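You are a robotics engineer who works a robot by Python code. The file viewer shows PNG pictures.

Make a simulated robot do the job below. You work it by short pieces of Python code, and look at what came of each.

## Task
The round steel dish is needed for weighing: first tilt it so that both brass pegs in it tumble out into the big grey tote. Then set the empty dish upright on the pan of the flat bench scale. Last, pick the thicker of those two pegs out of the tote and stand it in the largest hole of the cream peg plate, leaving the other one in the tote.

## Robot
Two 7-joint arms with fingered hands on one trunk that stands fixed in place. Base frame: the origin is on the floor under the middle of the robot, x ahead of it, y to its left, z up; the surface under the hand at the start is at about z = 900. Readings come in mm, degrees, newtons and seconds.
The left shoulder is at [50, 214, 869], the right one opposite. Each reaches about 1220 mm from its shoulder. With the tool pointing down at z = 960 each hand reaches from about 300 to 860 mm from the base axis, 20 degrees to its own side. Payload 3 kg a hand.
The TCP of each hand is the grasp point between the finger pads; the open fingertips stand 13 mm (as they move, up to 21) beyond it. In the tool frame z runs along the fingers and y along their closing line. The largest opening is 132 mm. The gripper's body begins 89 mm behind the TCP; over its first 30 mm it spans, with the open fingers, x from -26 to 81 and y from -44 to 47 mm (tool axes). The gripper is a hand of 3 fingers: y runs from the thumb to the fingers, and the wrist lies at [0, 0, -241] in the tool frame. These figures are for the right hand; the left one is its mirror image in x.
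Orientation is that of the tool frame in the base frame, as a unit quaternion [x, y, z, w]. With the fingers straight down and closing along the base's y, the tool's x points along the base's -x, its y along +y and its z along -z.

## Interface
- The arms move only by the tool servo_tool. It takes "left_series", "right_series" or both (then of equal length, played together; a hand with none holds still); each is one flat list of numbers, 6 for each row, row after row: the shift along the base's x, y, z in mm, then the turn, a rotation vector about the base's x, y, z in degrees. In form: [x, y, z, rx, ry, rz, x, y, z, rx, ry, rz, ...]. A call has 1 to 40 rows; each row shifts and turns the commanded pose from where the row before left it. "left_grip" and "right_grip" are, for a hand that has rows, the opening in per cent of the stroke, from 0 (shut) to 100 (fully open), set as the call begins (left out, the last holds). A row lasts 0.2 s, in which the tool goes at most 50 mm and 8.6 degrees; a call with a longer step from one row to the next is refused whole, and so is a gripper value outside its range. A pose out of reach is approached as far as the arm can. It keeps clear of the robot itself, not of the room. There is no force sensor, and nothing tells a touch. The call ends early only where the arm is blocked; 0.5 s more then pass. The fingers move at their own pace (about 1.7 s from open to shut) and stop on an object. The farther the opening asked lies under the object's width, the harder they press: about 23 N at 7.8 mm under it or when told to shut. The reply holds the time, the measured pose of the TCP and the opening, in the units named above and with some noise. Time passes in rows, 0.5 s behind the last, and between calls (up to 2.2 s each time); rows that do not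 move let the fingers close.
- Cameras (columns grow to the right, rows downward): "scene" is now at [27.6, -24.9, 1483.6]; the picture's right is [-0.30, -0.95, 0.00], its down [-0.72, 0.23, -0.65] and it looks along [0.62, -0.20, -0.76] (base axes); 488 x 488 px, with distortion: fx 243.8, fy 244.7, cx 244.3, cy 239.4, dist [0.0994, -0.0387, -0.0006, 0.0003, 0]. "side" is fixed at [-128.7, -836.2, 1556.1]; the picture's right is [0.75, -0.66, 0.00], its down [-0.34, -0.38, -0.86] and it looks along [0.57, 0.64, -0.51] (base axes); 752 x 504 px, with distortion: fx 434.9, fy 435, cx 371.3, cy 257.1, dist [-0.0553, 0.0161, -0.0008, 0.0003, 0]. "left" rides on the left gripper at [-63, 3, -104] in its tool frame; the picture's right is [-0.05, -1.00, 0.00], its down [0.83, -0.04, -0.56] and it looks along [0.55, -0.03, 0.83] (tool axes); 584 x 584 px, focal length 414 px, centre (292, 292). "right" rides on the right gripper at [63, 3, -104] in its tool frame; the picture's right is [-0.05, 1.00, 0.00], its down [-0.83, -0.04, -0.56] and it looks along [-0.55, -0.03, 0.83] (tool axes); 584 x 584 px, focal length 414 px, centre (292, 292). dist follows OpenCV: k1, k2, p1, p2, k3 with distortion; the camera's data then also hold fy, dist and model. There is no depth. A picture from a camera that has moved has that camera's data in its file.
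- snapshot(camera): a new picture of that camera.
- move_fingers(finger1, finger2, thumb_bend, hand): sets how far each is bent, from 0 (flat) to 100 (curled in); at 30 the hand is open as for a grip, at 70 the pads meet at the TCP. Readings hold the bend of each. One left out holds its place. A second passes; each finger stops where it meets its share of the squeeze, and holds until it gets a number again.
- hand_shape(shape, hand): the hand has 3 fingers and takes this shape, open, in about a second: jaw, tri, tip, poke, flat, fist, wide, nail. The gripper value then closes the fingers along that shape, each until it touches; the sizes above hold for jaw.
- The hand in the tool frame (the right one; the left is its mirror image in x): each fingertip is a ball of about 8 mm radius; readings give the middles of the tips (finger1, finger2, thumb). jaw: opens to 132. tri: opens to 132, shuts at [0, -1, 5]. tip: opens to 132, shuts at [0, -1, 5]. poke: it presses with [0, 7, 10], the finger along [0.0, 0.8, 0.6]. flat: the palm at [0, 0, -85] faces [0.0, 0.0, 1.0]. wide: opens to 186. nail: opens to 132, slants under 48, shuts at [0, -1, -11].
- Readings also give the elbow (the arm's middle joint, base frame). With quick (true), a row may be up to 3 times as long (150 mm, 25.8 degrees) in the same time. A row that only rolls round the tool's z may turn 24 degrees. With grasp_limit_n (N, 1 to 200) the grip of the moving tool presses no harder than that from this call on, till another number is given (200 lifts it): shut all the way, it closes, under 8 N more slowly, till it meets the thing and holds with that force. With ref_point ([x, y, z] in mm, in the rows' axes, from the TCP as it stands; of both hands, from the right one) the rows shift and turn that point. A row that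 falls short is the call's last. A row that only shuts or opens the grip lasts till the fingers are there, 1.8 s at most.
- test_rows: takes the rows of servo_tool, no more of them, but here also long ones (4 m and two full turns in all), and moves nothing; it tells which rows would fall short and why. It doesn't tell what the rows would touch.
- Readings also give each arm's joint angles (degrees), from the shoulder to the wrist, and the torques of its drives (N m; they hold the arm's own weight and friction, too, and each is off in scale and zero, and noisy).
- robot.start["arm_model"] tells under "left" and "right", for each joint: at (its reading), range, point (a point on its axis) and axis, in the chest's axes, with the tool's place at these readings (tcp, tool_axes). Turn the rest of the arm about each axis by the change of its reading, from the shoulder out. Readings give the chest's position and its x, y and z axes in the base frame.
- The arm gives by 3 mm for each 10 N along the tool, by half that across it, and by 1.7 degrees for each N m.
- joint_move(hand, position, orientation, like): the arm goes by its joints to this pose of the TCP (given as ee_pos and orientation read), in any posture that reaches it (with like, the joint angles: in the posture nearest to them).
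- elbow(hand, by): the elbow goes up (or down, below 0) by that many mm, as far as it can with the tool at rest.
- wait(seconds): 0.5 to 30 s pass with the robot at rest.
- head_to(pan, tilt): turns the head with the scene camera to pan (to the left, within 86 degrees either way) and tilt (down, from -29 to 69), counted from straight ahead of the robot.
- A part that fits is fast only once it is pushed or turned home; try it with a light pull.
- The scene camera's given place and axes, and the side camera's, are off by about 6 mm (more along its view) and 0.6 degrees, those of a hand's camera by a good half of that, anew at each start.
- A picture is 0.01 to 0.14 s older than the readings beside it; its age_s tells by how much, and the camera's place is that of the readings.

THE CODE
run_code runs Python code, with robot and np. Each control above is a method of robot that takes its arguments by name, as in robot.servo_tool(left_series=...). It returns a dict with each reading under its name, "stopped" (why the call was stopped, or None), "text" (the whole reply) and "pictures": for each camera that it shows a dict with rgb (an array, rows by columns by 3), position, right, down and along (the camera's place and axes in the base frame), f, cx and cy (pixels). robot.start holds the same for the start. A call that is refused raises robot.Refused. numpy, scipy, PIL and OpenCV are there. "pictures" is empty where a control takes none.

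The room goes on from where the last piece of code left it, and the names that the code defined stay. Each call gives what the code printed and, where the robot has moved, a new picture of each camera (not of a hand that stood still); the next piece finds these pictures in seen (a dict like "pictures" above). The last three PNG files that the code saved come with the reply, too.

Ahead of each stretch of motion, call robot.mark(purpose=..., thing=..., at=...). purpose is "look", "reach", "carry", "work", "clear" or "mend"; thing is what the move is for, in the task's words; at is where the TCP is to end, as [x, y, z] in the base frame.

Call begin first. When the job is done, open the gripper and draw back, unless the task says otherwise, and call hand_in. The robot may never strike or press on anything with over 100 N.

Request:
begin()

```text
The code runs in /workdir/runs/start0.
t: 0.0
left_ee_pos: [559.1, 213.1, 1158.6]
left_orientation: [0.001, 1.0, 0.0, 0.0]
left_width: 131.9
left_shape: jaw
left_bend: [30.0, 30.0, 30.0]
left_fingertips: [[-12.3, 74.5, 4.9], [12.4, 74.4, 4.8], [0.3, -74.8, 4.4]]
left_joint angles: [3.4, 5.9, -2.1, 15.4, 4.0, 33.6, 88.6]
left_joint torques: [-0.48, -13.83, 0.73, -4.49, 0.12, -0.07, -0.03]
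left_elbow: [308.8, 207.7, 1467.2]
right_ee_pos: [350.9, -401.5, 1267.3]
right_orientation: [0.24, 0.971, -0.001, 0.0]
right_width: 132.0
right_shape: jaw
right_bend: [30.0, 30.0, 30.0]
right_fingertips: [[11.8, 74.1, 5.0], [-12.2, 74.0, 4.6], [0.3, -74.8, 3.1]]
right_joint angles: [38.6, -0.5, -2.9, 16.2, 6.5, 38.9, -98.1]
right_joint torques: [0.66, -8.07, 0.29, -3.39, 0.04, -0.03, -0.07]
right_elbow: [152.4, -254.5, 1520.0]
chest position: [-0.7, 1.0, 952.7]
chest axes: [[1.0, 0.0, 0.0], [0.0, 1.0, 0.0], [0.0, 0.0, 1.0]]
head pan, tilt: [-17.7, 49.3]
at 0 s; pictures: scene, right, left, side
```

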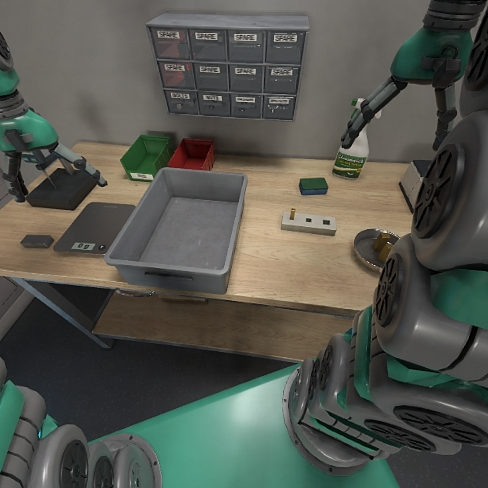

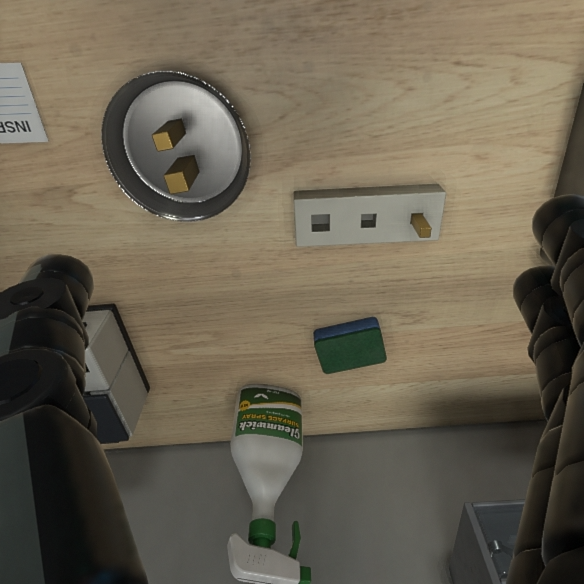

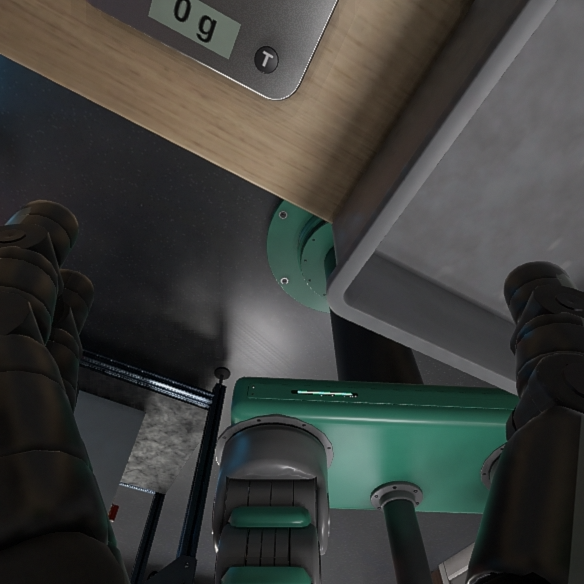

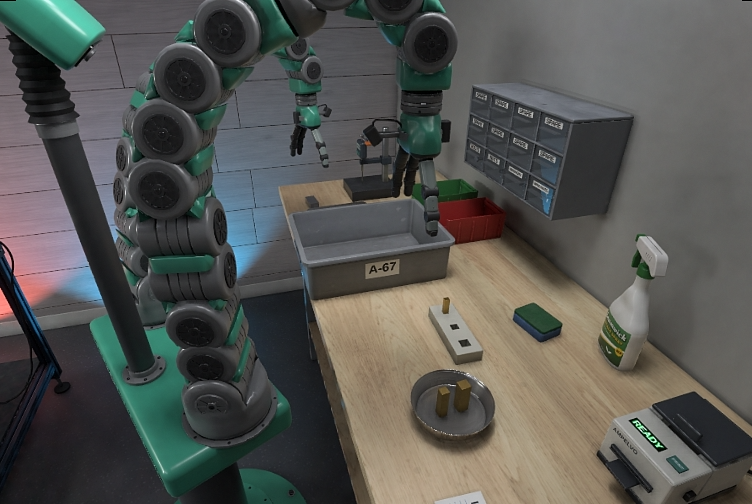

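```python
import numpy as np, cv2, json
from PIL import Image
S=robot.start
print(S.keys())
for k,p in S['pictures'].items():
    print(k,{a:(b if a!='rgb' else b.shape) for a,b in p.items()})
print(json.dumps(S['arm_model'],default=str))
print([m for m in dir(robot) if not m.startswith('_')])
def crop(p,x0,y0,x1,y1,s,name):
    im=p['rgb'][y0:y1,x0:x1]
    im=cv2.resize(im,None,fx=s,fy=s,interpolation=cv2.INTER_CUBIC)
    Image.fromarray(im).save(name)
P0=S['pictures']
crop(P0['right'],80,50,470,270,3,'a.png')
crop(P0['side'],390,270,540,460,5,'b.png')
crop(P0['scene'],0,120,420,320,3,'c.png')
```

```text
dict_keys(['stopped', 'text', 't', 'left_ee_pos', 'left_orientation', 'left_width', 'left_shape', 'left_bend', 'left_fingertips', 'left_joint angles', 'left_joint torques', 'left_elbow', 'right_ee_pos', 'right_orientation', 'right_width', 'right_shape', 'right_bend', 'right_fingertips', 'right_joint angles', 'right_joint torques', 'right_elbow', 'chest position', 'chest axes', 'head pan, tilt', 'pictures', 'arm_model'])
scene {'position': array([  27.6,  -24.9, 1483.6]), 'right': array([-0.3048, -0.9524,  0.    ]), 'down': array([-0.7222,  0.2312, -0.6519]), 'along': array([ 0.6209, -0.1987, -0.7583]), 'f': 243.8, 'cx': 244.3, 'cy': 239.4, 'fy': 244.7, 'dist': array([ 0.0994, -0.0387, -0.0006,  0.0003,  0.    ]), 'model': 'radial', 'age_s': 0.051, 'rgb': (488, 488, 3)}
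right {'position': array([ 297.4, -370. , 1371.8]), 'right': array([0.5092, 0.8606, 0.    ]), 'down': array([ 0.7161, -0.4236,  0.5548]), 'along': array([ 0.4775, -0.2824, -0.832 ]), 'f': 413.8, 'cx': 292.0, 'cy': 292.0, 'age_s': 0.039, 'rgb': (584, 584, 3)}
left {'position': array([ 621.6,  217.3, 1263. ]), 'right': array([ 5.210e-02, -9.986e-01,  9.000e-04]), 'down': array([-0.8313, -0.0428,  0.5542]), 'along': array([-0.5533, -0.0297, -0.8325]), 'f': 413.8, 'cx': 292.0, 'cy': 292.0, 'age_s': 0.049, 'rgb': (584, 584, 3)}
side {'position': array([-128.7, -836.2, 1556.1]), 'right': array([ 0.75  , -0.6614,  0.    ]), 'down': array([-0.3393, -0.3848, -0.8584]), 'along': array([ 0.5677,  0.6438, -0.513 ]), 'f': 434.9, 'cx': 371.3, 'cy': 257.1, 'fy': 435.0, 'dist': array([-0.0553,  0.0161, -0.0008,  0.0003,  0.    ]), 'model': 'radial', 'age_s': 0.03, 'rgb': (504, 752, 3)}
{"left": {"at": [3.44, 5.88, -2.06, 15.38, 3.99, 33.59, 88.56], "range": [[-141.0, 141.0], [-24.0, 37.0], [-36.0, 36.0], [-17.0, 37.0], [-164.0, 164.0], [-39.0, 39.0], [-172.0, 172.0]], "point": [[50.0, 213.8, -85.0], [73.2, 215.1, 149.5], [119.2, 215.2, 293.9], [308.7, 207.4, 512.7], [383.1, 209.3, 526.8], [559.1, 213.8, 446.5], [559.1, 213.8, 386.5]], "axis": [[0.0, 0.0, 1.0], [-0.1802, 2.9946, 0.0], [-1.9024, -0.1145, 0.6065], [-0.1528, 3.9877, 0.2734], [-0.9821, -0.0248, -0.1868], [-0.0758, 2.999, -0.0001], [0.0001, 0.0, 1.0]], "slides": [false, false, false, false, false, false, false], "tcp": [559.0, 213.8, 205.2], "tool_axes": [[-1.0, -0.0001, 0.0001], [-0.0001, 1.0, 0.0], [-0.0001, 0.0, -1.0]]}, "right": {"at": [38.57, -0.52, -2.88, 16.18, 6.45, 38.9, -98.13], "range": [[-141.0, 141.0], [-24.0, 37.0], [-36.0, 36.0], [-17.0, 37.0], [-164.0, 164.0], [-39.0, 39.0], [-172.0, 172.0]], "point": [[50.0,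 -213.7, -85.0], [48.4, -212.5, 151.5], [47.6, -206.9, 302.9], [151.0, -255.7, 567.3], [205.9, -295.3, 601.4], [351.9, -400.7, 555.9], [351.9, -400.7, 495.9]], "axis": [[0.0, 0.0, -1.0], [1.8704, 2.3455, 0.0], [1.5631, -1.2465, 0.0543], [2.4898, 3.1047, -0.4016], [0.7244, -0.5228, 0.4494], [1.7556, 2.4326, 0.0], [0.0001, 0.0, -1.0]], "slides": [false, false, false, false, false, false, false], "tcp": [351.9, -400.7, 314.5], "tool_axes": [[-0.8855, 0.4647, -0.0001], [0.4647, 0.8855, 0.0], [0.0001, 0.0, -1.0]]}}
['Refused', 'start']
at 0 s; pictures: a.png, b.png, c.png
```

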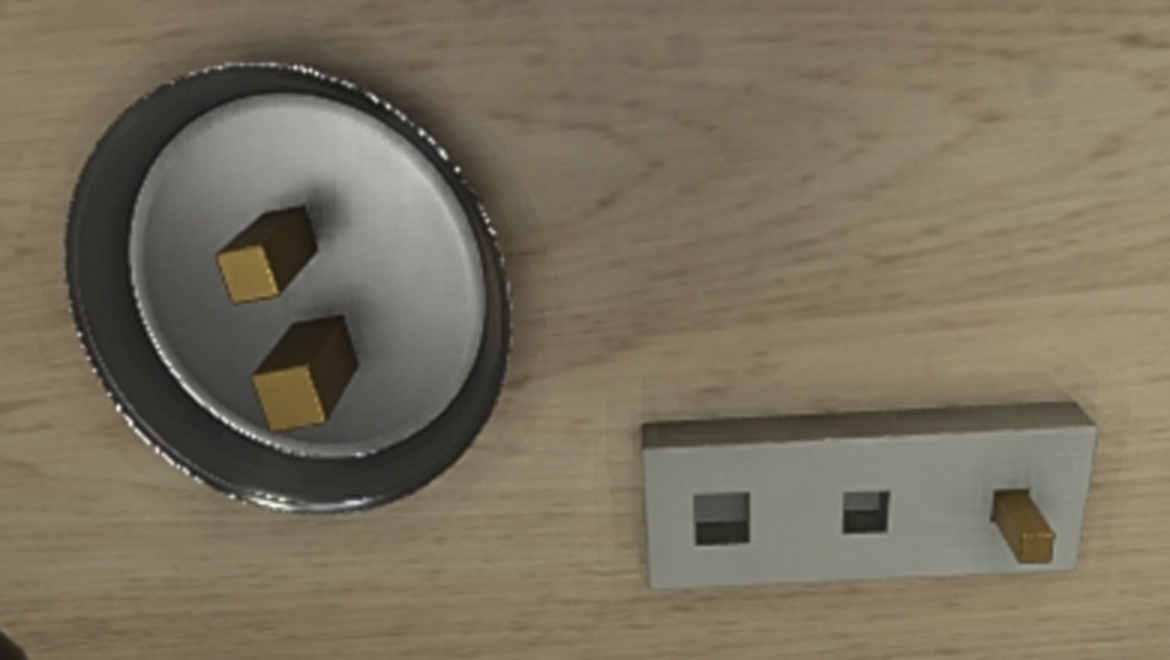

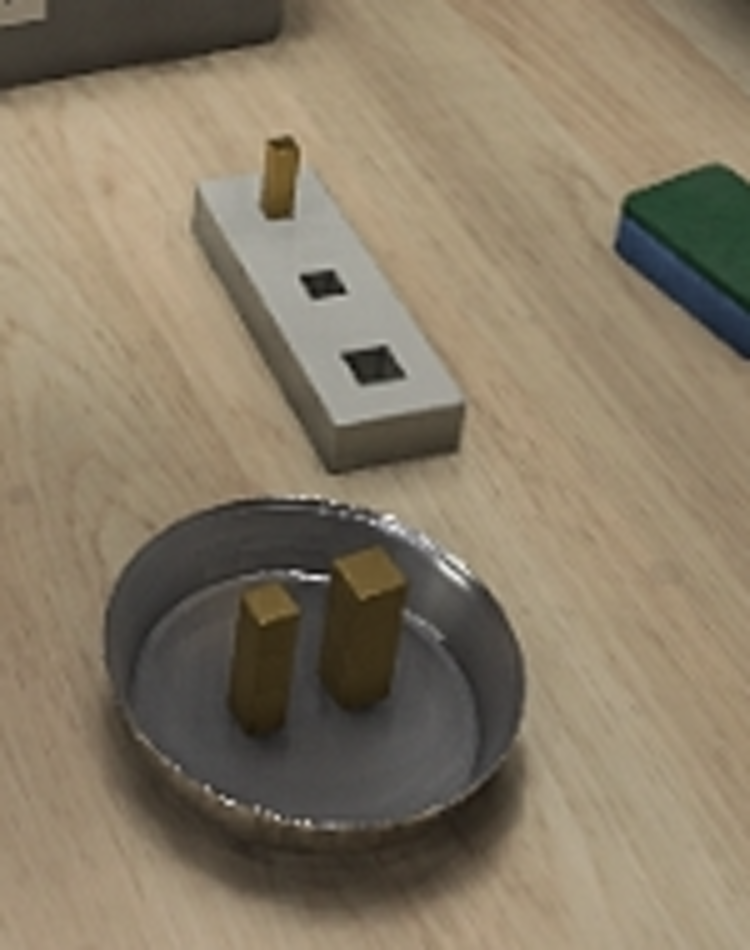

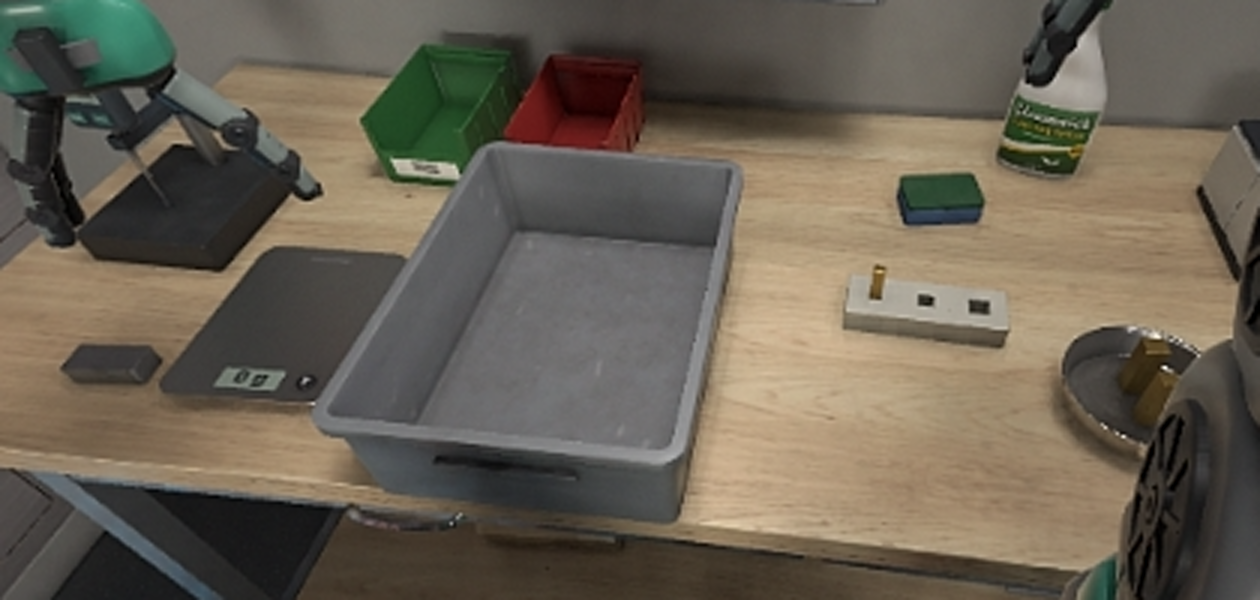

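```python
from scipy.spatial.transform import Rotation as Rot
from scipy.optimize import least_squares
np.set_printoptions(precision=2,suppress=True,linewidth=160)
def K(p): return np.array([[p['f'],0,p['cx']],[0,p.get('fy',p['f']),p['cy']],[0,0,1.]])
def Rc(p):
    M=np.array([p['right'],p['down'],p['along']],float); u,s,vt=np.linalg.svd(M); return u@vt
def ray(p,uv):
    d=np.array(p.get('dist',np.zeros(5)),float)
    n=cv2.undistortPoints(np.array([[uv]],float),K(p),d)[0,0]
    v=Rc(p).T@np.array([n[0],n[1],1.]); return np.array(p['position'],float),v/np.linalg.norm(v)
def onz(p,uv,z):
    o,v=ray(p,uv); return o+v*(z-o[2])/v[2]
def proj(p,X):
    X=np.atleast_2d(np.array(X,float)); c=(X-p['position'])@Rc(p).T
    d=np.array(p.get('dist',np.zeros(5)),float)
    uv,_=cv2.projectPoints(c,np.zeros(3),np.zeros(3),K(p),d); return uv[:,0]
def tri(*obs):
    A=np.zeros((3,3));b=np.zeros(3);rs=[]
    for p,uv in obs:
        o,v=ray(p,uv);M=np.eye(3)-np.outer(v,v);A+=M;b+=M@o;rs.append((M,o))
    X=np.linalg.solve(A,b); return X,[round(float(np.linalg.norm(M@(X-o))),1) for M,o in rs]
def cc(x0,y0,s): return lambda u,v:((u+0.5)/s-0.5+x0,(v+0.5)/s-0.5+y0)
a=cc(80,50,3);b=cc(390,270,5);c=cc(0,120,3)
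r,sd,sc,lf=P0['right'],P0['side'],P0['scene'],P0['left']
print('big hole',tri((r,a(722,518)),(sd,b(373,364)),(sc,c(980,306))))
print('mid hole',tri((r,a(866,512)),(sd,b(323,283)),(sc,c(926,300))))
print('small peg top',tri((r,a(1036,547)),(sd,b(283,143)),(sc,c(880,268))))
print('thick top',tri((r,a(290,397)),(sd,b(368,572)),(sc,c(1155,348))))
print('thin top',tri((r,a(248,273)),(sd,b(270,603))))
print('plate corner near-right top',tri((r,a(643,448)),(sd,b(334,425)),(sc,c(1007,329))))
print('plate corner near-right bot',tri((r,a(643,425)),(sd,b(332,472)),(sc,c(1004,346))))
print('plate corner far-right top',tri((r,a(651,588)),(sd,b(464,402)),(sc,c(1007,290))))
print('plate corner near-left top',tri((r,a(1097,427)),(sd,b(197,185)),(sc,c(845,312))))
crop(sd,270,170,510,310,5,'a.png')
crop(lf,0,0,584,420,2,'b.png')
crop(sc,0,150,260,310,5,'c.png')
```

```text
big hole (array([ 482.27, -443.48,  924.85]), [4.0, 1.4, 5.0])
mid hole (array([ 508.71, -394.41,  924.2 ]), [4.0, 1.4, 5.0])
small peg top (array([ 533.35, -345.58,  963.06]), [4.1, 1.3, 5.1])
thick top (array([ 353.54, -537.79,  964.97]), [4.6, 2.8, 5.8])
thin top (array([ 317.91, -523.66,  968.38]), [1.7, 1.7])
plate corner near-right top (array([ 444.05, -454.74,  922.28]), [3.3, 1.5, 3.2])
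plate corner near-right bot (array([ 443.29, -456.57,  897.26]), [4.0, 1.1, 4.8])
plate corner far-right top (array([ 494.49, -482.86,  924.04]), [4.4, 1.0, 4.3])
plate corner near-left top (array([ 522.35, -306.08,  921.46]), [4.4, 1.7, 5.8])
at 0 s; pictures: a.png, b.png, c.png
```

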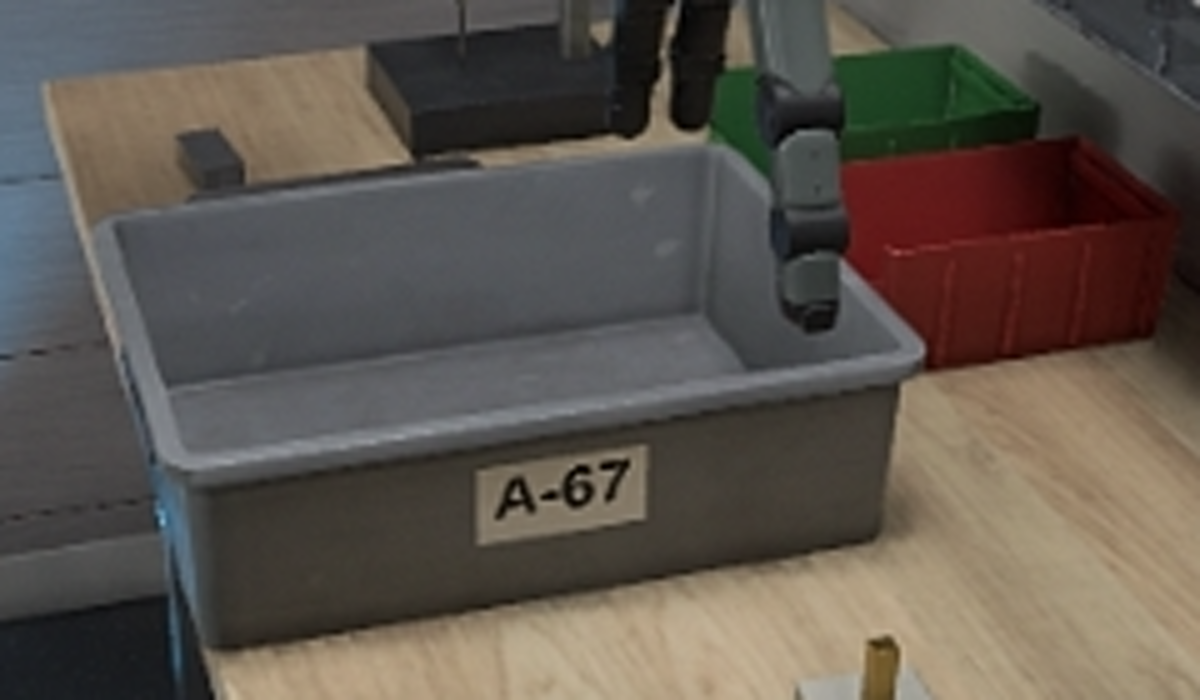

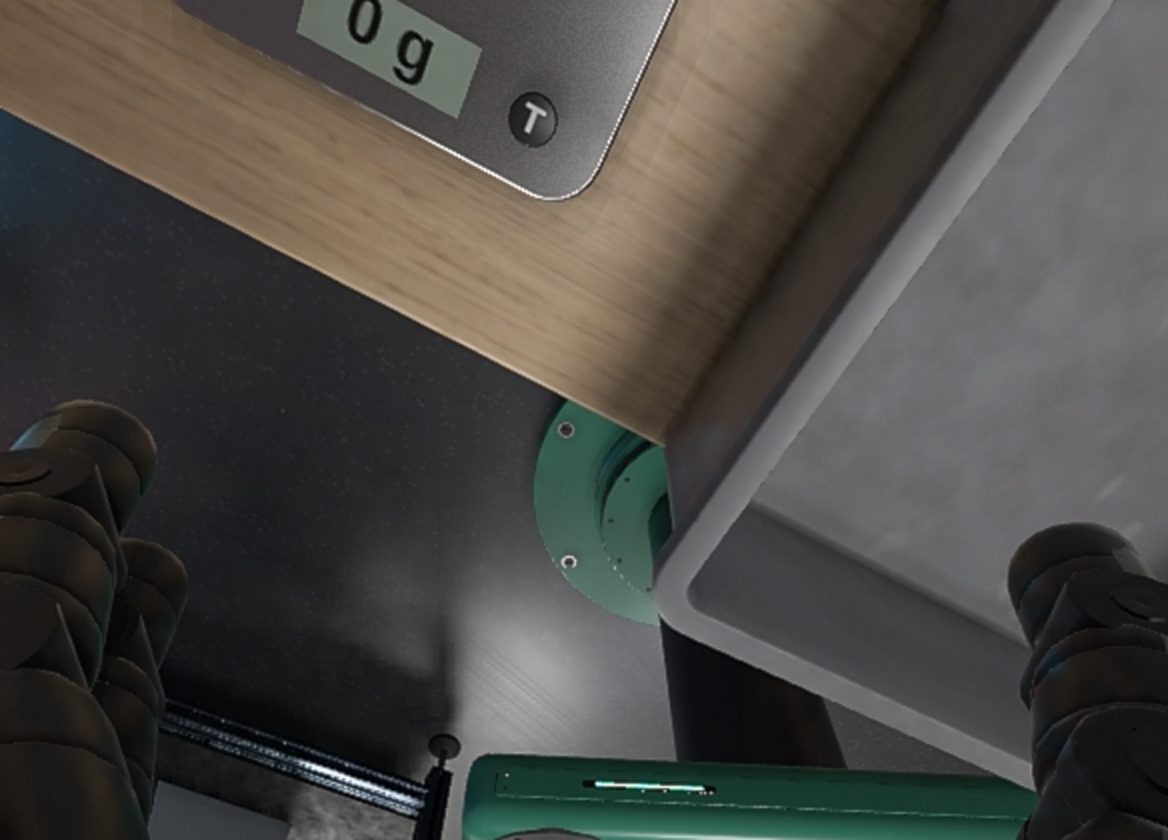

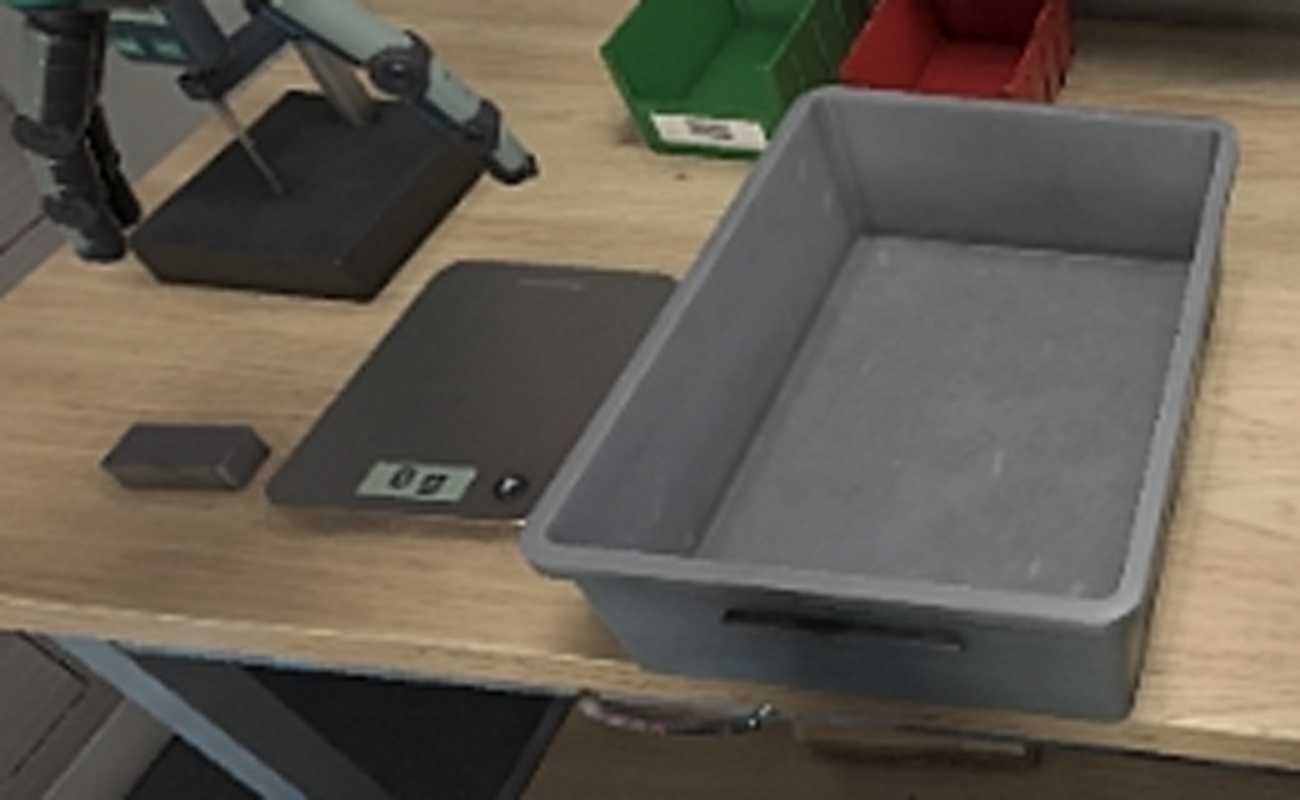

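```python
b2=cc(270,170,5);l2=cc(0,0,2);c2=cc(0,150,5)
print('tote rim NL',tri((sd,b2(97,222)),(sc,c2(522,555)),(lf,l2(657,600))))
print('tote rim NR',tri((sd,b2(180,474)),(sc,c2(1137,612))))
print('tote rim FR',tri((sd,b2(925,350)),(sc,c2(1237,125))))
print('tote rim FL',tri((sd,b2(725,145)),(sc,c2(812,88))))
print('tote floor FL',tri((sd,b2(703,316)),(sc,c2(862,235))))
print('tote bottom NR',tri((sd,b2(215,650)),(sc,c2(1128,720))))
print('T',tri((lf,l2(533,119)),(sc,c2(511,486))))
print('disp',tri((lf,l2(459,117)),(sc,c2(459,503))),tri((lf,l2(482,49)),(sc,c2(477,468))),tri((lf,l2(297,33)),(sc,c2(357,495))))
for z in (915,920,925):
    print(z,[onz(sc,c2(*q),z) for q in [(258,503),(450,260),(680,274),(525,522)]], onz(lf,l2(570,205),z))
# dish rim
rim_r=[a(*q) for q in [(66,250),(90,160),(150,95),(250,63),(340,82),(430,143),(490,220),(512,310),(497,390),(450,462),(380,503),(310,513),(220,490),(140,430),(85,345)]]
rim_s=[b(*q) for q in [(105,640),(130,565),(200,513),(290,497),(390,520),(470,572),(515,635),(524,700),(490,770),(420,815),(340,828),(250,812),(170,765),(120,700)]]
rim_c=[c(*q) for q in [(1061,370),(1080,338),(1130,326),(1180,337),(1075,410),(1120,442)]]
def circfit(pts):
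    P=np.array(pts)[:,:2]; f=lambda x:np.linalg.norm(P-x[:2],axis=1)-x[2]
    s=least_squares(f,[*P.mean(0),60]); return s.x,np.std(s.fun)
for z in (920,925,930,935,940,945):
    print(z,circfit([onz(r,q,z) for q in rim_r]),circfit([onz(sd,q,z) for q in rim_s]),circfit([onz(sc,q,z) for q in rim_c]))
fl_r=[a(*q) for q in [(130,250),(160,150),(270,93),(380,128),(460,205),(486,300),(455,400),(350,457),(250,435),(165,355)]]
for z in (900,903): print(circfit([onz(r,q,z) for q in fl_r]))
for nm,qs,z in [('thick',[(253,375),(308,363),(327,420),(272,432)],965),('thin',[(217,255),(262,244),(279,293),(235,303)],966),('hole',[(694,494),(750,492),(750,543),(696,546)],924),('mid',[(843,492),(890,490),(888,532),(843,534)],924)]:
    Q=np.array([onz(r,a(*q),z) for q in qs]); print(nm,Q.mean(0),np.linalg.norm(Q-np.roll(Q,1,0),axis=1),np.degrees(np.arctan2(*(Q[1]-Q[0]+Q[2]-Q[3])[[1,0]])))
```

```text
tote rim NL (array([ 450.28,  181.16, 1014.95]), [1.9, 1.9, 1.0])
tote rim NR (array([ 330.65,  -80.63, 1015.51]), [0.3, 0.3])
tote rim FR (array([ 677.95, -241.56, 1017.55]), [5.4, 5.4])
tote rim FL (array([ 801.27,   16.59, 1014.8 ]), [3.6, 3.6])
tote floor FL (array([783.74,  11.69, 903.18]), [3.2, 3.2])
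tote bottom NR (array([344.35, -72.85, 900.01]), [2.4, 2.4])
T (array([594.83, 233.35, 912.54]), [1.4, 1.4])
disp (array([593.65, 261.4 , 909.27]), [1.0, 1.0]) (array([615.52, 252.13, 912.44]), [1.1, 1.1]) (array([617.08, 316.68, 909.76]), [2.2, 2.2])
915 [array([621.79, 361.27, 915.  ]), array([815.49, 277.68, 915.  ]), array([757.05, 133.35, 915.  ]), array([562.37, 222.33, 915.  ])] [566.18 219.7  915.  ]
920 [array([616.56, 357.88, 920.  ]), array([808.56, 275.02, 920.  ]), array([750.63, 131.95, 920.  ]), array([557.66, 220.16, 920.  ])] [566.97 219.66 920.  ]
925 [array([611.34, 354.48, 925.  ]), array([801.63, 272.36, 925.  ]), array([744.22, 130.56, 925.  ]), array([552.96, 217.98, 925.  ])] [567.77 219.63 925.  ]
920 (array([ 339.7 , -538.49,   77.93]), np.float64(0.553561628334656)) (array([ 347.3 , -522.45,   76.98]), np.float64(0.3983565643780966)) (array([ 331.57, -543.56,   82.13]), np.float64(1.2436418271762057))
925 (array([ 339.23, -536.62,   77.07]), np.float64(0.5474354482955395)) (array([ 343.55, -524.92,   76.37]), np.float64(0.39522532271500427)) (array([ 328.87, -538.96,   81.4 ]), np.float64(1.232608808837178))
930 (array([ 338.76, -534.76,   76.2 ]), np.float64(0.5413092682564205)) (array([ 339.81, -527.38,   75.77]), np.float64(0.3920940810519116)) (array([ 326.18, -534.36,   80.67]), np.float64(1.2215757904981321))
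935 (array([ 338.29, -532.89,   75.34]), np.float64(0.535183088217302)) (array([ 336.07, -529.85,   75.16]), np.float64(0.38896283938883525)) (array([ 323.48, -529.76,   79.94]), np.float64(1.2105427721591073))
940 (array([ 337.82, -531.03,   74.48]), np.float64(0.5290569081781948)) (array([ 332.33, -532.32,   74.56]), np.float64(0.38583159772573405)) (array([ 320.78, -525.16,   79.21]), np.float64(1.1995097538200679))
945 (array([ 337.36, -529.16,   73.62]), np.float64(0.5229307281390657)) (array([ 328.59, -534.78,   73.95]), np.float64(0.382700356062647)) (array([ 318.09, -520.56,   78.49]), np.float64(1.1884767354810226))
(array([ 339.3 , -535.2 ,   64.73]), np.float64(0.771776027314584))
(array([ 339.04, -534.15,   64.32]), np.float64(0.7668685917869462))
thick [ 357.79 -540.64  965.  ] [19.83 19.23 19.7  19.74] 71.54947883223193
thin [ 319.67 -525.88  966.  ] [15.03 15.02 15.18 14.91] 71.75737663371116
hole [ 487.48 -443.7   924.  ] [21.99 21.55 21.5  21.31] 62.225214767217274
mid [ 513.35 -394.32  924.  ] [17.68 18.02 17.62 17.6 ] 62.087575325527055
at 0 s; pictures: none, as the robot has not moved
```

```python
crop(sc,0,90,130,220,8,'a.png')
crop(sd,350,80,470,250,6,'b.png')
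crop(sc,320,0,488,170,6,'c.png')
```

```text
at 0 s; pictures: a.png, b.png, c.png
```

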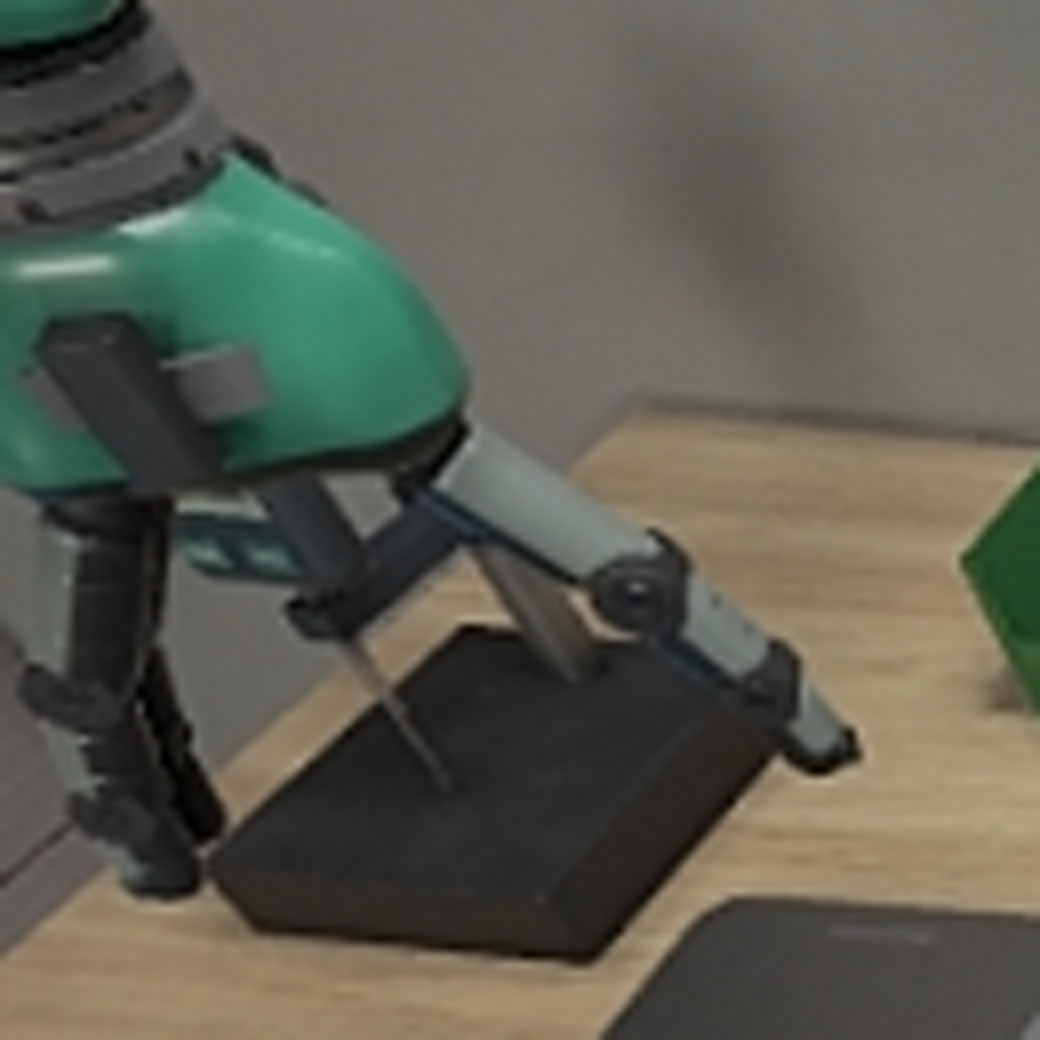

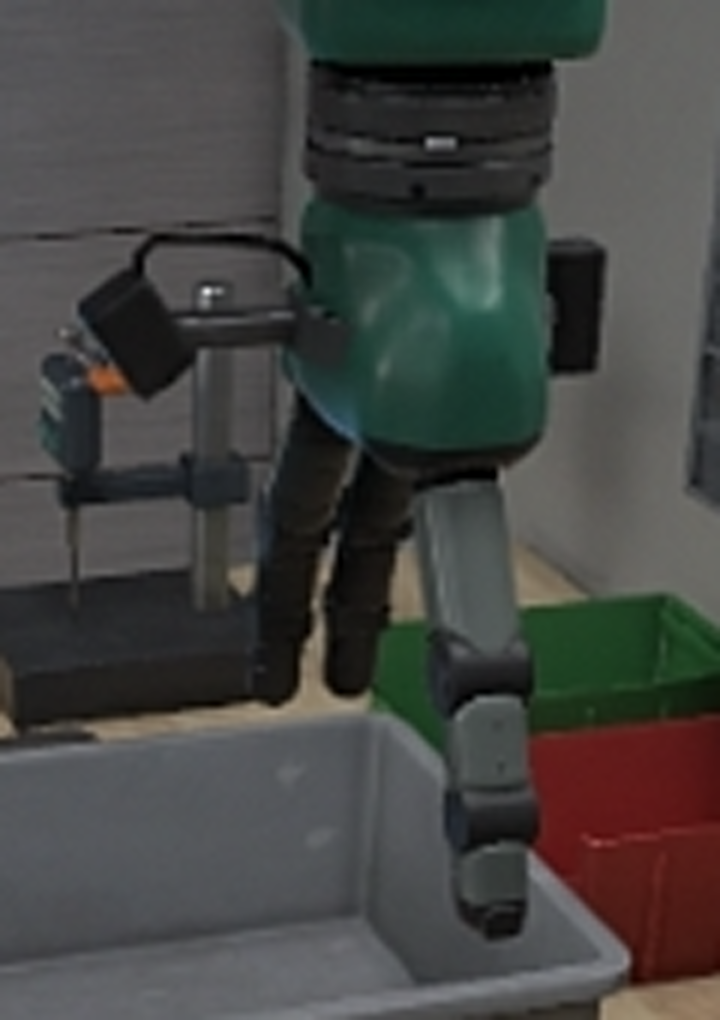

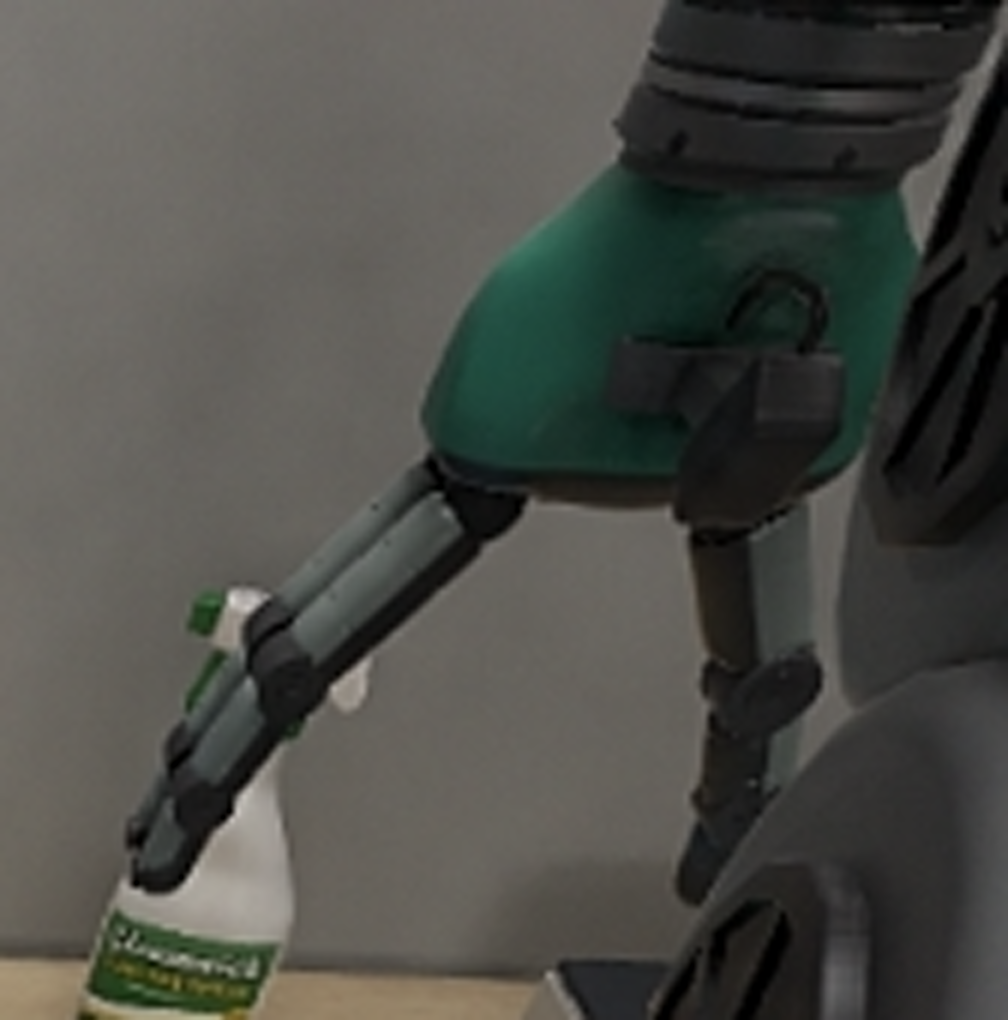

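```python
def totool(R,pos,X): return R.inv().apply(np.array(X)-pos)
def onplane(p,uv,P,n):
    o,v=ray(p,uv); return o+v*((P-o)@n)/(v@n)
RL=Rot.from_quat(S['left_orientation']);pL=np.array(S['left_ee_pos'])
RR=Rot.from_quat(S['right_orientation']);pR=np.array(S['right_ee_pos'])
a3=cc(0,90,8);c3=cc(320,0,6)
for q in [(440,455),(635,595),(765,692),(815,745)]:
    print('L thumb',totool(RL,pL,onplane(sc,a3(*q),pL+RL.apply([5,0,0]),RL.apply([1,0,0]))))
for q in [(480,505),(290,690),(200,805),(160,865)]:
    print('R f1',totool(RR,pR,onplane(sc,c3(*q),pR+RR.apply([18,0,0]),RR.apply([1,0,0]))))
help(robot.test_rows)
```

```text
L thumb [  5.   -36.56 -76.71]
L thumb [  5.   -57.84 -37.04]
L thumb [  5.   -73.53  -5.83]
L thumb [  5.   -78.09  11.88]
R f1 [ 18.    33.5  -81.32]
R f1 [ 18.    59.98 -38.44]
R f1 [18.   72.07 -7.23]
R f1 [18.   77.17 10.73]
Help on function call in module __main__:

call(**given)
at 0 s; pictures: none, as the robot has not moved
```

```python
ez=np.array([0,0,1.])
def U(psi): return np.array([np.cos(np.radians(psi)),np.sin(np.radians(psi)),0])
def Rpinch(psi,al):
    u=U(psi);a_=np.radians(al)
    z=-np.cos(a_)*ez-np.sin(a_)*u;y=np.cos(a_)*u-np.sin(a_)*ez
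    return Rot.from_matrix(np.c_[np.cross(y,z),y,z])
def rows_of(p0,R0,poses):
    out=[]
    for p,R in poses:
        out+=list(np.array(p)-p0)+list((R*R0.inv()).as_rotvec(degrees=True));p0=np.array(p,float);R0=R
    return [float(x) for x in out]
CMD={'right':(pR.copy(),RR),'left':(pL.copy(),RL)}
def test(poses,hand='right'):
    r_=robot.test_rows(**{hand+'_series':rows_of(*CMD[hand],poses)}); return r_
DC=np.array([337,-532,900.]);TC=np.array([565,-31,903.]);SC=np.array([700,243,913.])
for pp in (20,65,90):
  for ps in (155,):
    al=25
    poses=[(DC+70*U(90)+[0,0,90],Rpinch(90,al)),(DC+68*U(90)+[0,0,15],Rpinch(90,al)),(DC+68*U(90)+[0,0,180],Rpinch(90,al)),
      (TC+100*U(pp)+[0,0,160],Rpinch(pp,al))]
    for be in (30,60,90,120):
        poses.append((TC+(-30+145*np.cos(np.radians(be)))*U(pp)+[0,0,70+145*np.sin(np.radians(be))],Rpinch(pp,al-be)))
    poses+=[(TC+60*U(pp)+[0,0,220],Rpinch(pp,al-60)),(TC+100*U(pp)+[0,0,200],Rpinch(pp+20,al)),(SC+68*U(ps)+[0,0,170],Rpinch(ps,al)),(SC+68*U(ps)+[0,0,15],Rpinch(ps,al))]
    r_=test(poses);print(pp,ps,r_['text'])
print(r_.keys())
```

```text
20 155 right hand would fall short: row 4, 5, 7, 8, 9, 10, 11, 12 (row 4: joint 6 at its end (1 is at the shoulder); short by 170.0 mm and 21.0 degrees; no clear posture reaches the last pose from here; it does with the tool turned by [-6.0, -14.0, 0.0] degrees about the base axes)
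right fingertips at the last pose, as now bent (base frame): [[575.0, 289.0, 893.0], [586.0, 311.0, 893.0], [703.0, 243.0, 957.0]]
65 155 right hand would fall short: row 4, 5, 10, 11, 12 (row 4: joint 6 at its end (1 is at the shoulder); short by 77.0 mm and 3.0 degrees; no clear posture reaches the last pose from here; it does with the tool turned by [-6.0, -14.0, 0.0] degrees about the base axes)
right fingertips at the last pose, as now bent (base frame): [[576.0, 289.0, 893.0], [586.0, 311.0, 893.0], [703.0, 243.0, 957.0]]
90 155 right hand would fall short: row 4, 5, 10, 11, 12 (row 4: the arm would meet the other arm; short by 64.0 mm and 0.0 degrees; no clear posture reaches the last pose from here; it does with the tool turned by [-6.0, -14.0, 0.0] degrees about the base axes)
right fingertips at the last pose, as now bent (base frame): [[575.0, 289.0, 893.0], [586.0, 311.0, 893.0], [703.0, 243.0, 957.0]]
dict_keys(['stopped', 'text', 'right hand would fall short', 'right fingertips at the last pose, as now bent (base frame)', 'pictures'])
at 0 s; pictures: scene, side
```

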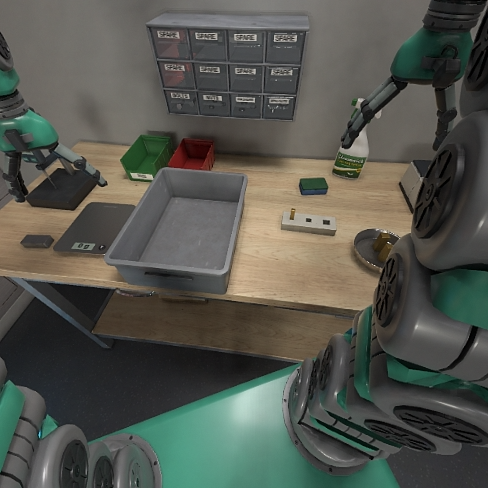

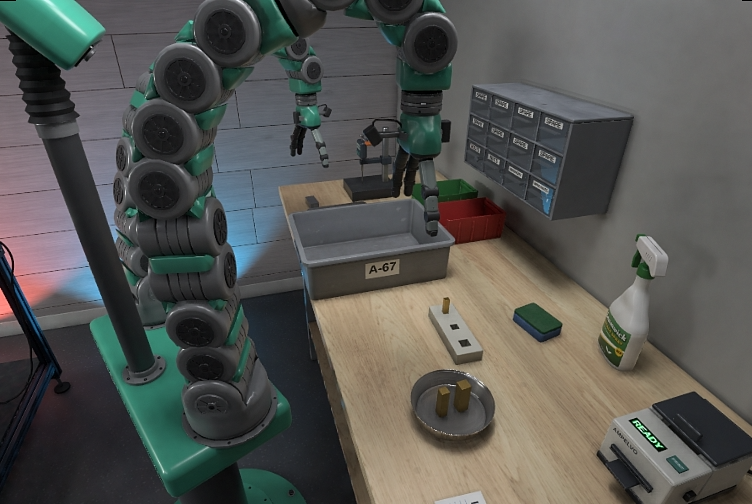

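```python
def Rx(d):return Rot.from_euler('x',d,degrees=True).as_matrix()
def Ry(d):return Rot.from_euler('y',d,degrees=True).as_matrix()
def Rz(d):return Rot.from_euler('z',d,degrees=True).as_matrix()
def _r(ax,d):
    c_,s_=np.cos(np.radians(d)),np.sin(np.radians(d))
    if ax=='x':return np.array([[1,0,0],[0,c_,-s_],[0,s_,c_]])
    if ax=='y':return np.array([[c_,0,s_],[0,1,0],[-s_,0,c_]])
    return np.array([[c_,-s_,0],[s_,c_,0],[0,0,1]])
def fk(q,hand,par,full=False):
    d,d5,d6a,d6=par; m=1 if hand=='left' else -1
    p=np.array([50,213.75*m,0.]);R=_r('z',m*q[0]);pts=[p.copy()];key=[]
    for i in range(3):
        R=R@_r('y',q[1]); 
        if i==2:key.append(p.copy())
        p=p+R[:,2]*d;pts.append(p.copy())
    for i in range(2):
        R=R@_r('x',-m*q[2]*1.0)
        if i==1:key.append(p.copy())
        p=p+R[:,2]*d;pts.append(p.copy())
    for i in range(4):
        R=R@_r('y',q[3])
        if i==3:key.append(p.copy())
        p=p+R[:,2]*(d if i<3 else d5);pts.append(p.copy())
    key.append(p.copy())
    R=R@_r('z',-m*q[4]);p=p+R[:,2]*d6a;pts.append(p.copy())
    for i in range(3):
        R=R@_r('y',q[5])
        if i==2:key.append(p.copy())
        p=p+R[:,2]*(d6 if i<2 else 60);pts.append(p.copy())
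    key.append(p.copy())
    R=R@_r('z',-m*q[6]);p=p+R[:,2]*181.3;pts.append(p.copy());key.append(p.copy())
    if full:return p,R,np.array(pts),np.array(key)
    return p,R
AM=S['arm_model']
def res(par):
    o=[]
    for h in('left','right'):
        p,R,pts,key=fk(AM[h]['at'],h,par,True)
        o+=list((key-np.array(AM[h]['point'][1:]+[AM[h]['tcp']])).ravel())
    return np.array(o)
s=least_squares(res,[75.7,75.7,60,70]);print(s.x,s.fun.reshape(-1,3))
PAR=s.x
for h in('left','right'):
    p,R=fk(AM[h]['at'],h,PAR);print(R.T@np.array(AM[h]['tool_axes']).T)
```

```text
[75.76 75.83 65.4  75.78] [[-0.04  0.04  0.03]
 [-0.06 -0.02 -0.03]
 [-0.11 -0.01 -0.  ]
 [-0.03 -0.03  0.07]
 [-0.06 -0.09  0.08]
 [-0.06 -0.09  0.08]
 [ 0.05 -0.07  0.08]
 [-0.01  0.04 -0.  ]
 [-0.06 -0.02 -0.04]
 [-0.03  0.02  0.03]
 [ 0.   -0.03  0.  ]
 [ 0.03 -0.02 -0.1 ]
 [ 0.04 -0.02 -0.1 ]
 [ 0.04 -0.02  0.  ]]
[[ 0. -1.  0.]
 [ 1.  0.  0.]
 [-0.  0.  1.]]
[[-0. -1. -0.]
 [ 1. -0. -0.]
 [ 0.  0.  1.]]
at 0 s; pictures: none, as the robot has not moved
```

```python
CH=np.array([0,0,952.9]);T0=np.array([[0,-1,0],[1,0,0],[0,0,1.]])
LIM=np.array(AM['right']['range'])
def FK(q,hand='right'):
    p,R,pts,key=fk(q,hand,PAR,True);return p+CH,R@T0,pts+CH
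def IK(p,R,q0,hand='right',w=0.02,mg=0.5):
    Rm=R.as_matrix();q0=np.array(q0,float);sc_=np.array([1,3,2,4,1,3,1.])
    def f(q):
        a_,b_=fk(q,hand,PAR)
        return np.r_[a_+CH-p,(b_@T0-Rm).ravel()*200,w*(q-q0)*sc_]
    s=least_squares(f,np.clip(q0,LIM[:,0]+mg+.01,LIM[:,1]-mg-.01),bounds=(LIM[:,0]+mg,LIM[:,1]-mg),max_nfev=60)
    return s.x,np.linalg.norm(s.fun[:12])
def track(poses,q0,hand='right',n=3,pr=True,start=None):
    p0,R0=start if start else CMD[hand];q=np.array(q0);out=[]
    for p,R in poses:
        rv=(R*R0.inv()).as_rotvec()
        for k in range(1,n+1):
            q,e=IK(p0+(np.array(p)-p0)*k/n,Rot.from_rotvec(rv*k/n)*R0,q,hand)
        p0,R0=np.array(p),R;out.append((q,e))
        if pr:print(np.round(p),np.round(q,1),round(e,1))
    return out
qR=S['right_joint angles']
for al in (10,25):
  print('al',al)
  for ps in (90,120,150,180,210,240,270,300):
    R=Rpinch(ps,al);o=[]
    for h in (15,120,170):
        p=SC+68*U(ps)+[0,0,h]
        q,e=IK(p,R,[-35,15,0,15,0,25,np.clip(35-ps if ps<205 else 395-ps,-170,170)]);o.append((np.round(q).tolist(),round(e,1)))
    print(ps,o)
```

```text
al 10
90 [([-42.0, 28.0, -1.0, -5.0, -9.0, 38.0, -52.0], np.float64(58.7)), ([-42.0, 24.0, -0.0, -4.0, -9.0, 38.0, -52.0], np.float64(83.2)), ([-42.0, 23.0, -0.0, -3.0, -9.0, 38.0, -53.0], np.float64(97.9))]
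120 [([-44.0, 27.0, -1.0, -4.0, -11.0, 38.0, -80.0], np.float64(21.5)), ([-44.0, 23.0, -0.0, -3.0, -11.0, 38.0, -81.0], np.float64(47.4)), ([-45.0, 22.0, -0.0, -2.0, -12.0, 38.0, -82.0], np.float64(62.7))]
150 [([-42.0, 22.0, -1.0, 4.0, -8.0, 32.0, -106.0], np.float64(0.0)), ([-44.0, 23.0, -0.0, -2.0, -11.0, 38.0, -111.0], np.float64(7.9)), ([-45.0, 21.0, 0.0, -1.0, -11.0, 38.0, -111.0], np.float64(24.0))]
180 [([-38.0, 17.0, -2.0, 11.0, -4.0, 25.0, -138.0], np.float64(0.0)), ([-39.0, 17.0, -1.0, 6.0, -5.0, 32.0, -139.0], np.float64(0.0)), ([-40.0, 18.0, -1.0, 2.0, -6.0, 36.0, -141.0], np.float64(0.0))]
210 [([-8.0, 13.0, -20.0, 15.0, 36.0, 21.0, 171.0], np.float64(38.0)), ([-7.0, 12.0, -17.0, 13.0, 33.0, 25.0, 171.0], np.float64(51.1)), ([-10.0, 12.0, -14.0, 11.0, 28.0, 27.0, 171.0], np.float64(59.4))]
240 [([-33.0, 17.0, 2.0, 12.0, 3.0, 24.0, 150.0], np.float64(0.0)), ([-32.0, 16.0, 1.0, 8.0, 3.0, 30.0, 151.0], np.float64(0.0)), ([-32.0, 17.0, 1.0, 4.0, 4.0, 34.0, 152.0], np.float64(0.0))]
270 [([-30.0, 20.0, 2.0, 7.0, 7.0, 29.0, 116.0], np.float64(0.0)), ([-28.0, 21.0, 1.0, 1.0, 9.0, 37.0, 120.0], np.float64(0.1)), ([-26.0, 21.0, -0.0, -1.0, 10.0, 38.0, 121.0], np.float64(12.0))]
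300 [([-26.0, 27.0, 0.0, -4.0, 11.0, 38.0, 90.0], np.float64(7.5)), ([-26.0, 23.0, 0.0, -2.0, 11.0, 38.0, 91.0], np.float64(33.9)), ([-25.0, 22.0, 0.0, -2.0, 12.0, 38.0, 92.0], np.float64(49.4))]
al 25
90 [([-46.0, 27.0, -1.0, -4.0, -21.0, 38.0, -53.0], np.float64(93.0)), ([-48.0, 24.0, -0.0, -2.0, -23.0, 38.0, -55.0], np.float64(116.7)), ([-48.0, 23.0, -0.0, -2.0, -24.0, 38.0, -56.0], np.float64(130.8))]
120 [([-49.0, 28.0, -1.0, -4.0, -27.0, 38.0, -81.0], np.float64(32.2)), ([-51.0, 24.0, -0.0, -3.0, -28.0, 38.0, -83.0], np.float64(55.9)), ([-51.0, 23.0, -0.0, -2.0, -29.0, 38.0, -84.0], np.float64(70.2))]
150 [([-44.0, 20.0, -4.0, 8.0, -21.0, 28.0, -97.0], np.float64(0.0)), ([-46.0, 21.0, -3.0, 3.0, -23.0, 34.0, -105.0], np.float64(0.0)), ([-51.0, 22.0, -0.0, -2.0, -27.0, 38.0, -112.0], np.float64(3.5))]
180 [([-36.0, 14.0, -8.0, 17.0, -9.0, 18.0, -127.0], np.float64(0.0)), ([-38.0, 13.0, -6.0, 13.0, -10.0, 23.0, -131.0], np.float64(0.0)), ([-39.0, 13.0, -5.0, 11.0, -11.0, 26.0, -133.0], np.float64(0.0))]
210 [([-6.0, 11.0, -26.0, 17.0, 49.0, 16.0, 171.0], np.float64(0.5)), ([2.0, 8.0, -27.0, 14.0, 52.0, 20.0, 171.0], np.float64(12.3)), ([3.0, 7.0, -25.0, 13.0, 51.0, 22.0, 171.0], np.float64(20.4))]
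240 [([-35.0, 13.0, 7.0, 18.0, 6.0, 15.0, 141.0], np.float64(0.0)), ([-33.0, 12.0, 5.0, 15.0, 7.0, 20.0, 144.0], np.float64(0.0)), ([-33.0, 12.0, 4.0, 13.0, 7.0, 23.0, 146.0], np.float64(0.0))]
270 [([-29.0, 18.0, 6.0, 12.0, 17.0, 24.0, 105.0], np.float64(0.0)), ([-27.0, 17.0, 4.0, 8.0, 18.0, 30.0, 111.0], np.float64(0.0)), ([-26.0, 18.0, 3.0, 4.0, 20.0, 33.0, 115.0], np.float64(0.0))]
300 [([-21.0, 28.0, 1.0, -4.0, 27.0, 38.0, 90.0], np.float64(9.0)), ([-19.0, 24.0, 1.0, -3.0, 28.0, 38.0, 92.0], np.float64(33.0)), ([-19.0, 23.0, 0.0, -2.0, 29.0, 38.0, 94.0], np.float64(47.4))]
at 0 s; pictures: none, as the robot has not moved
```

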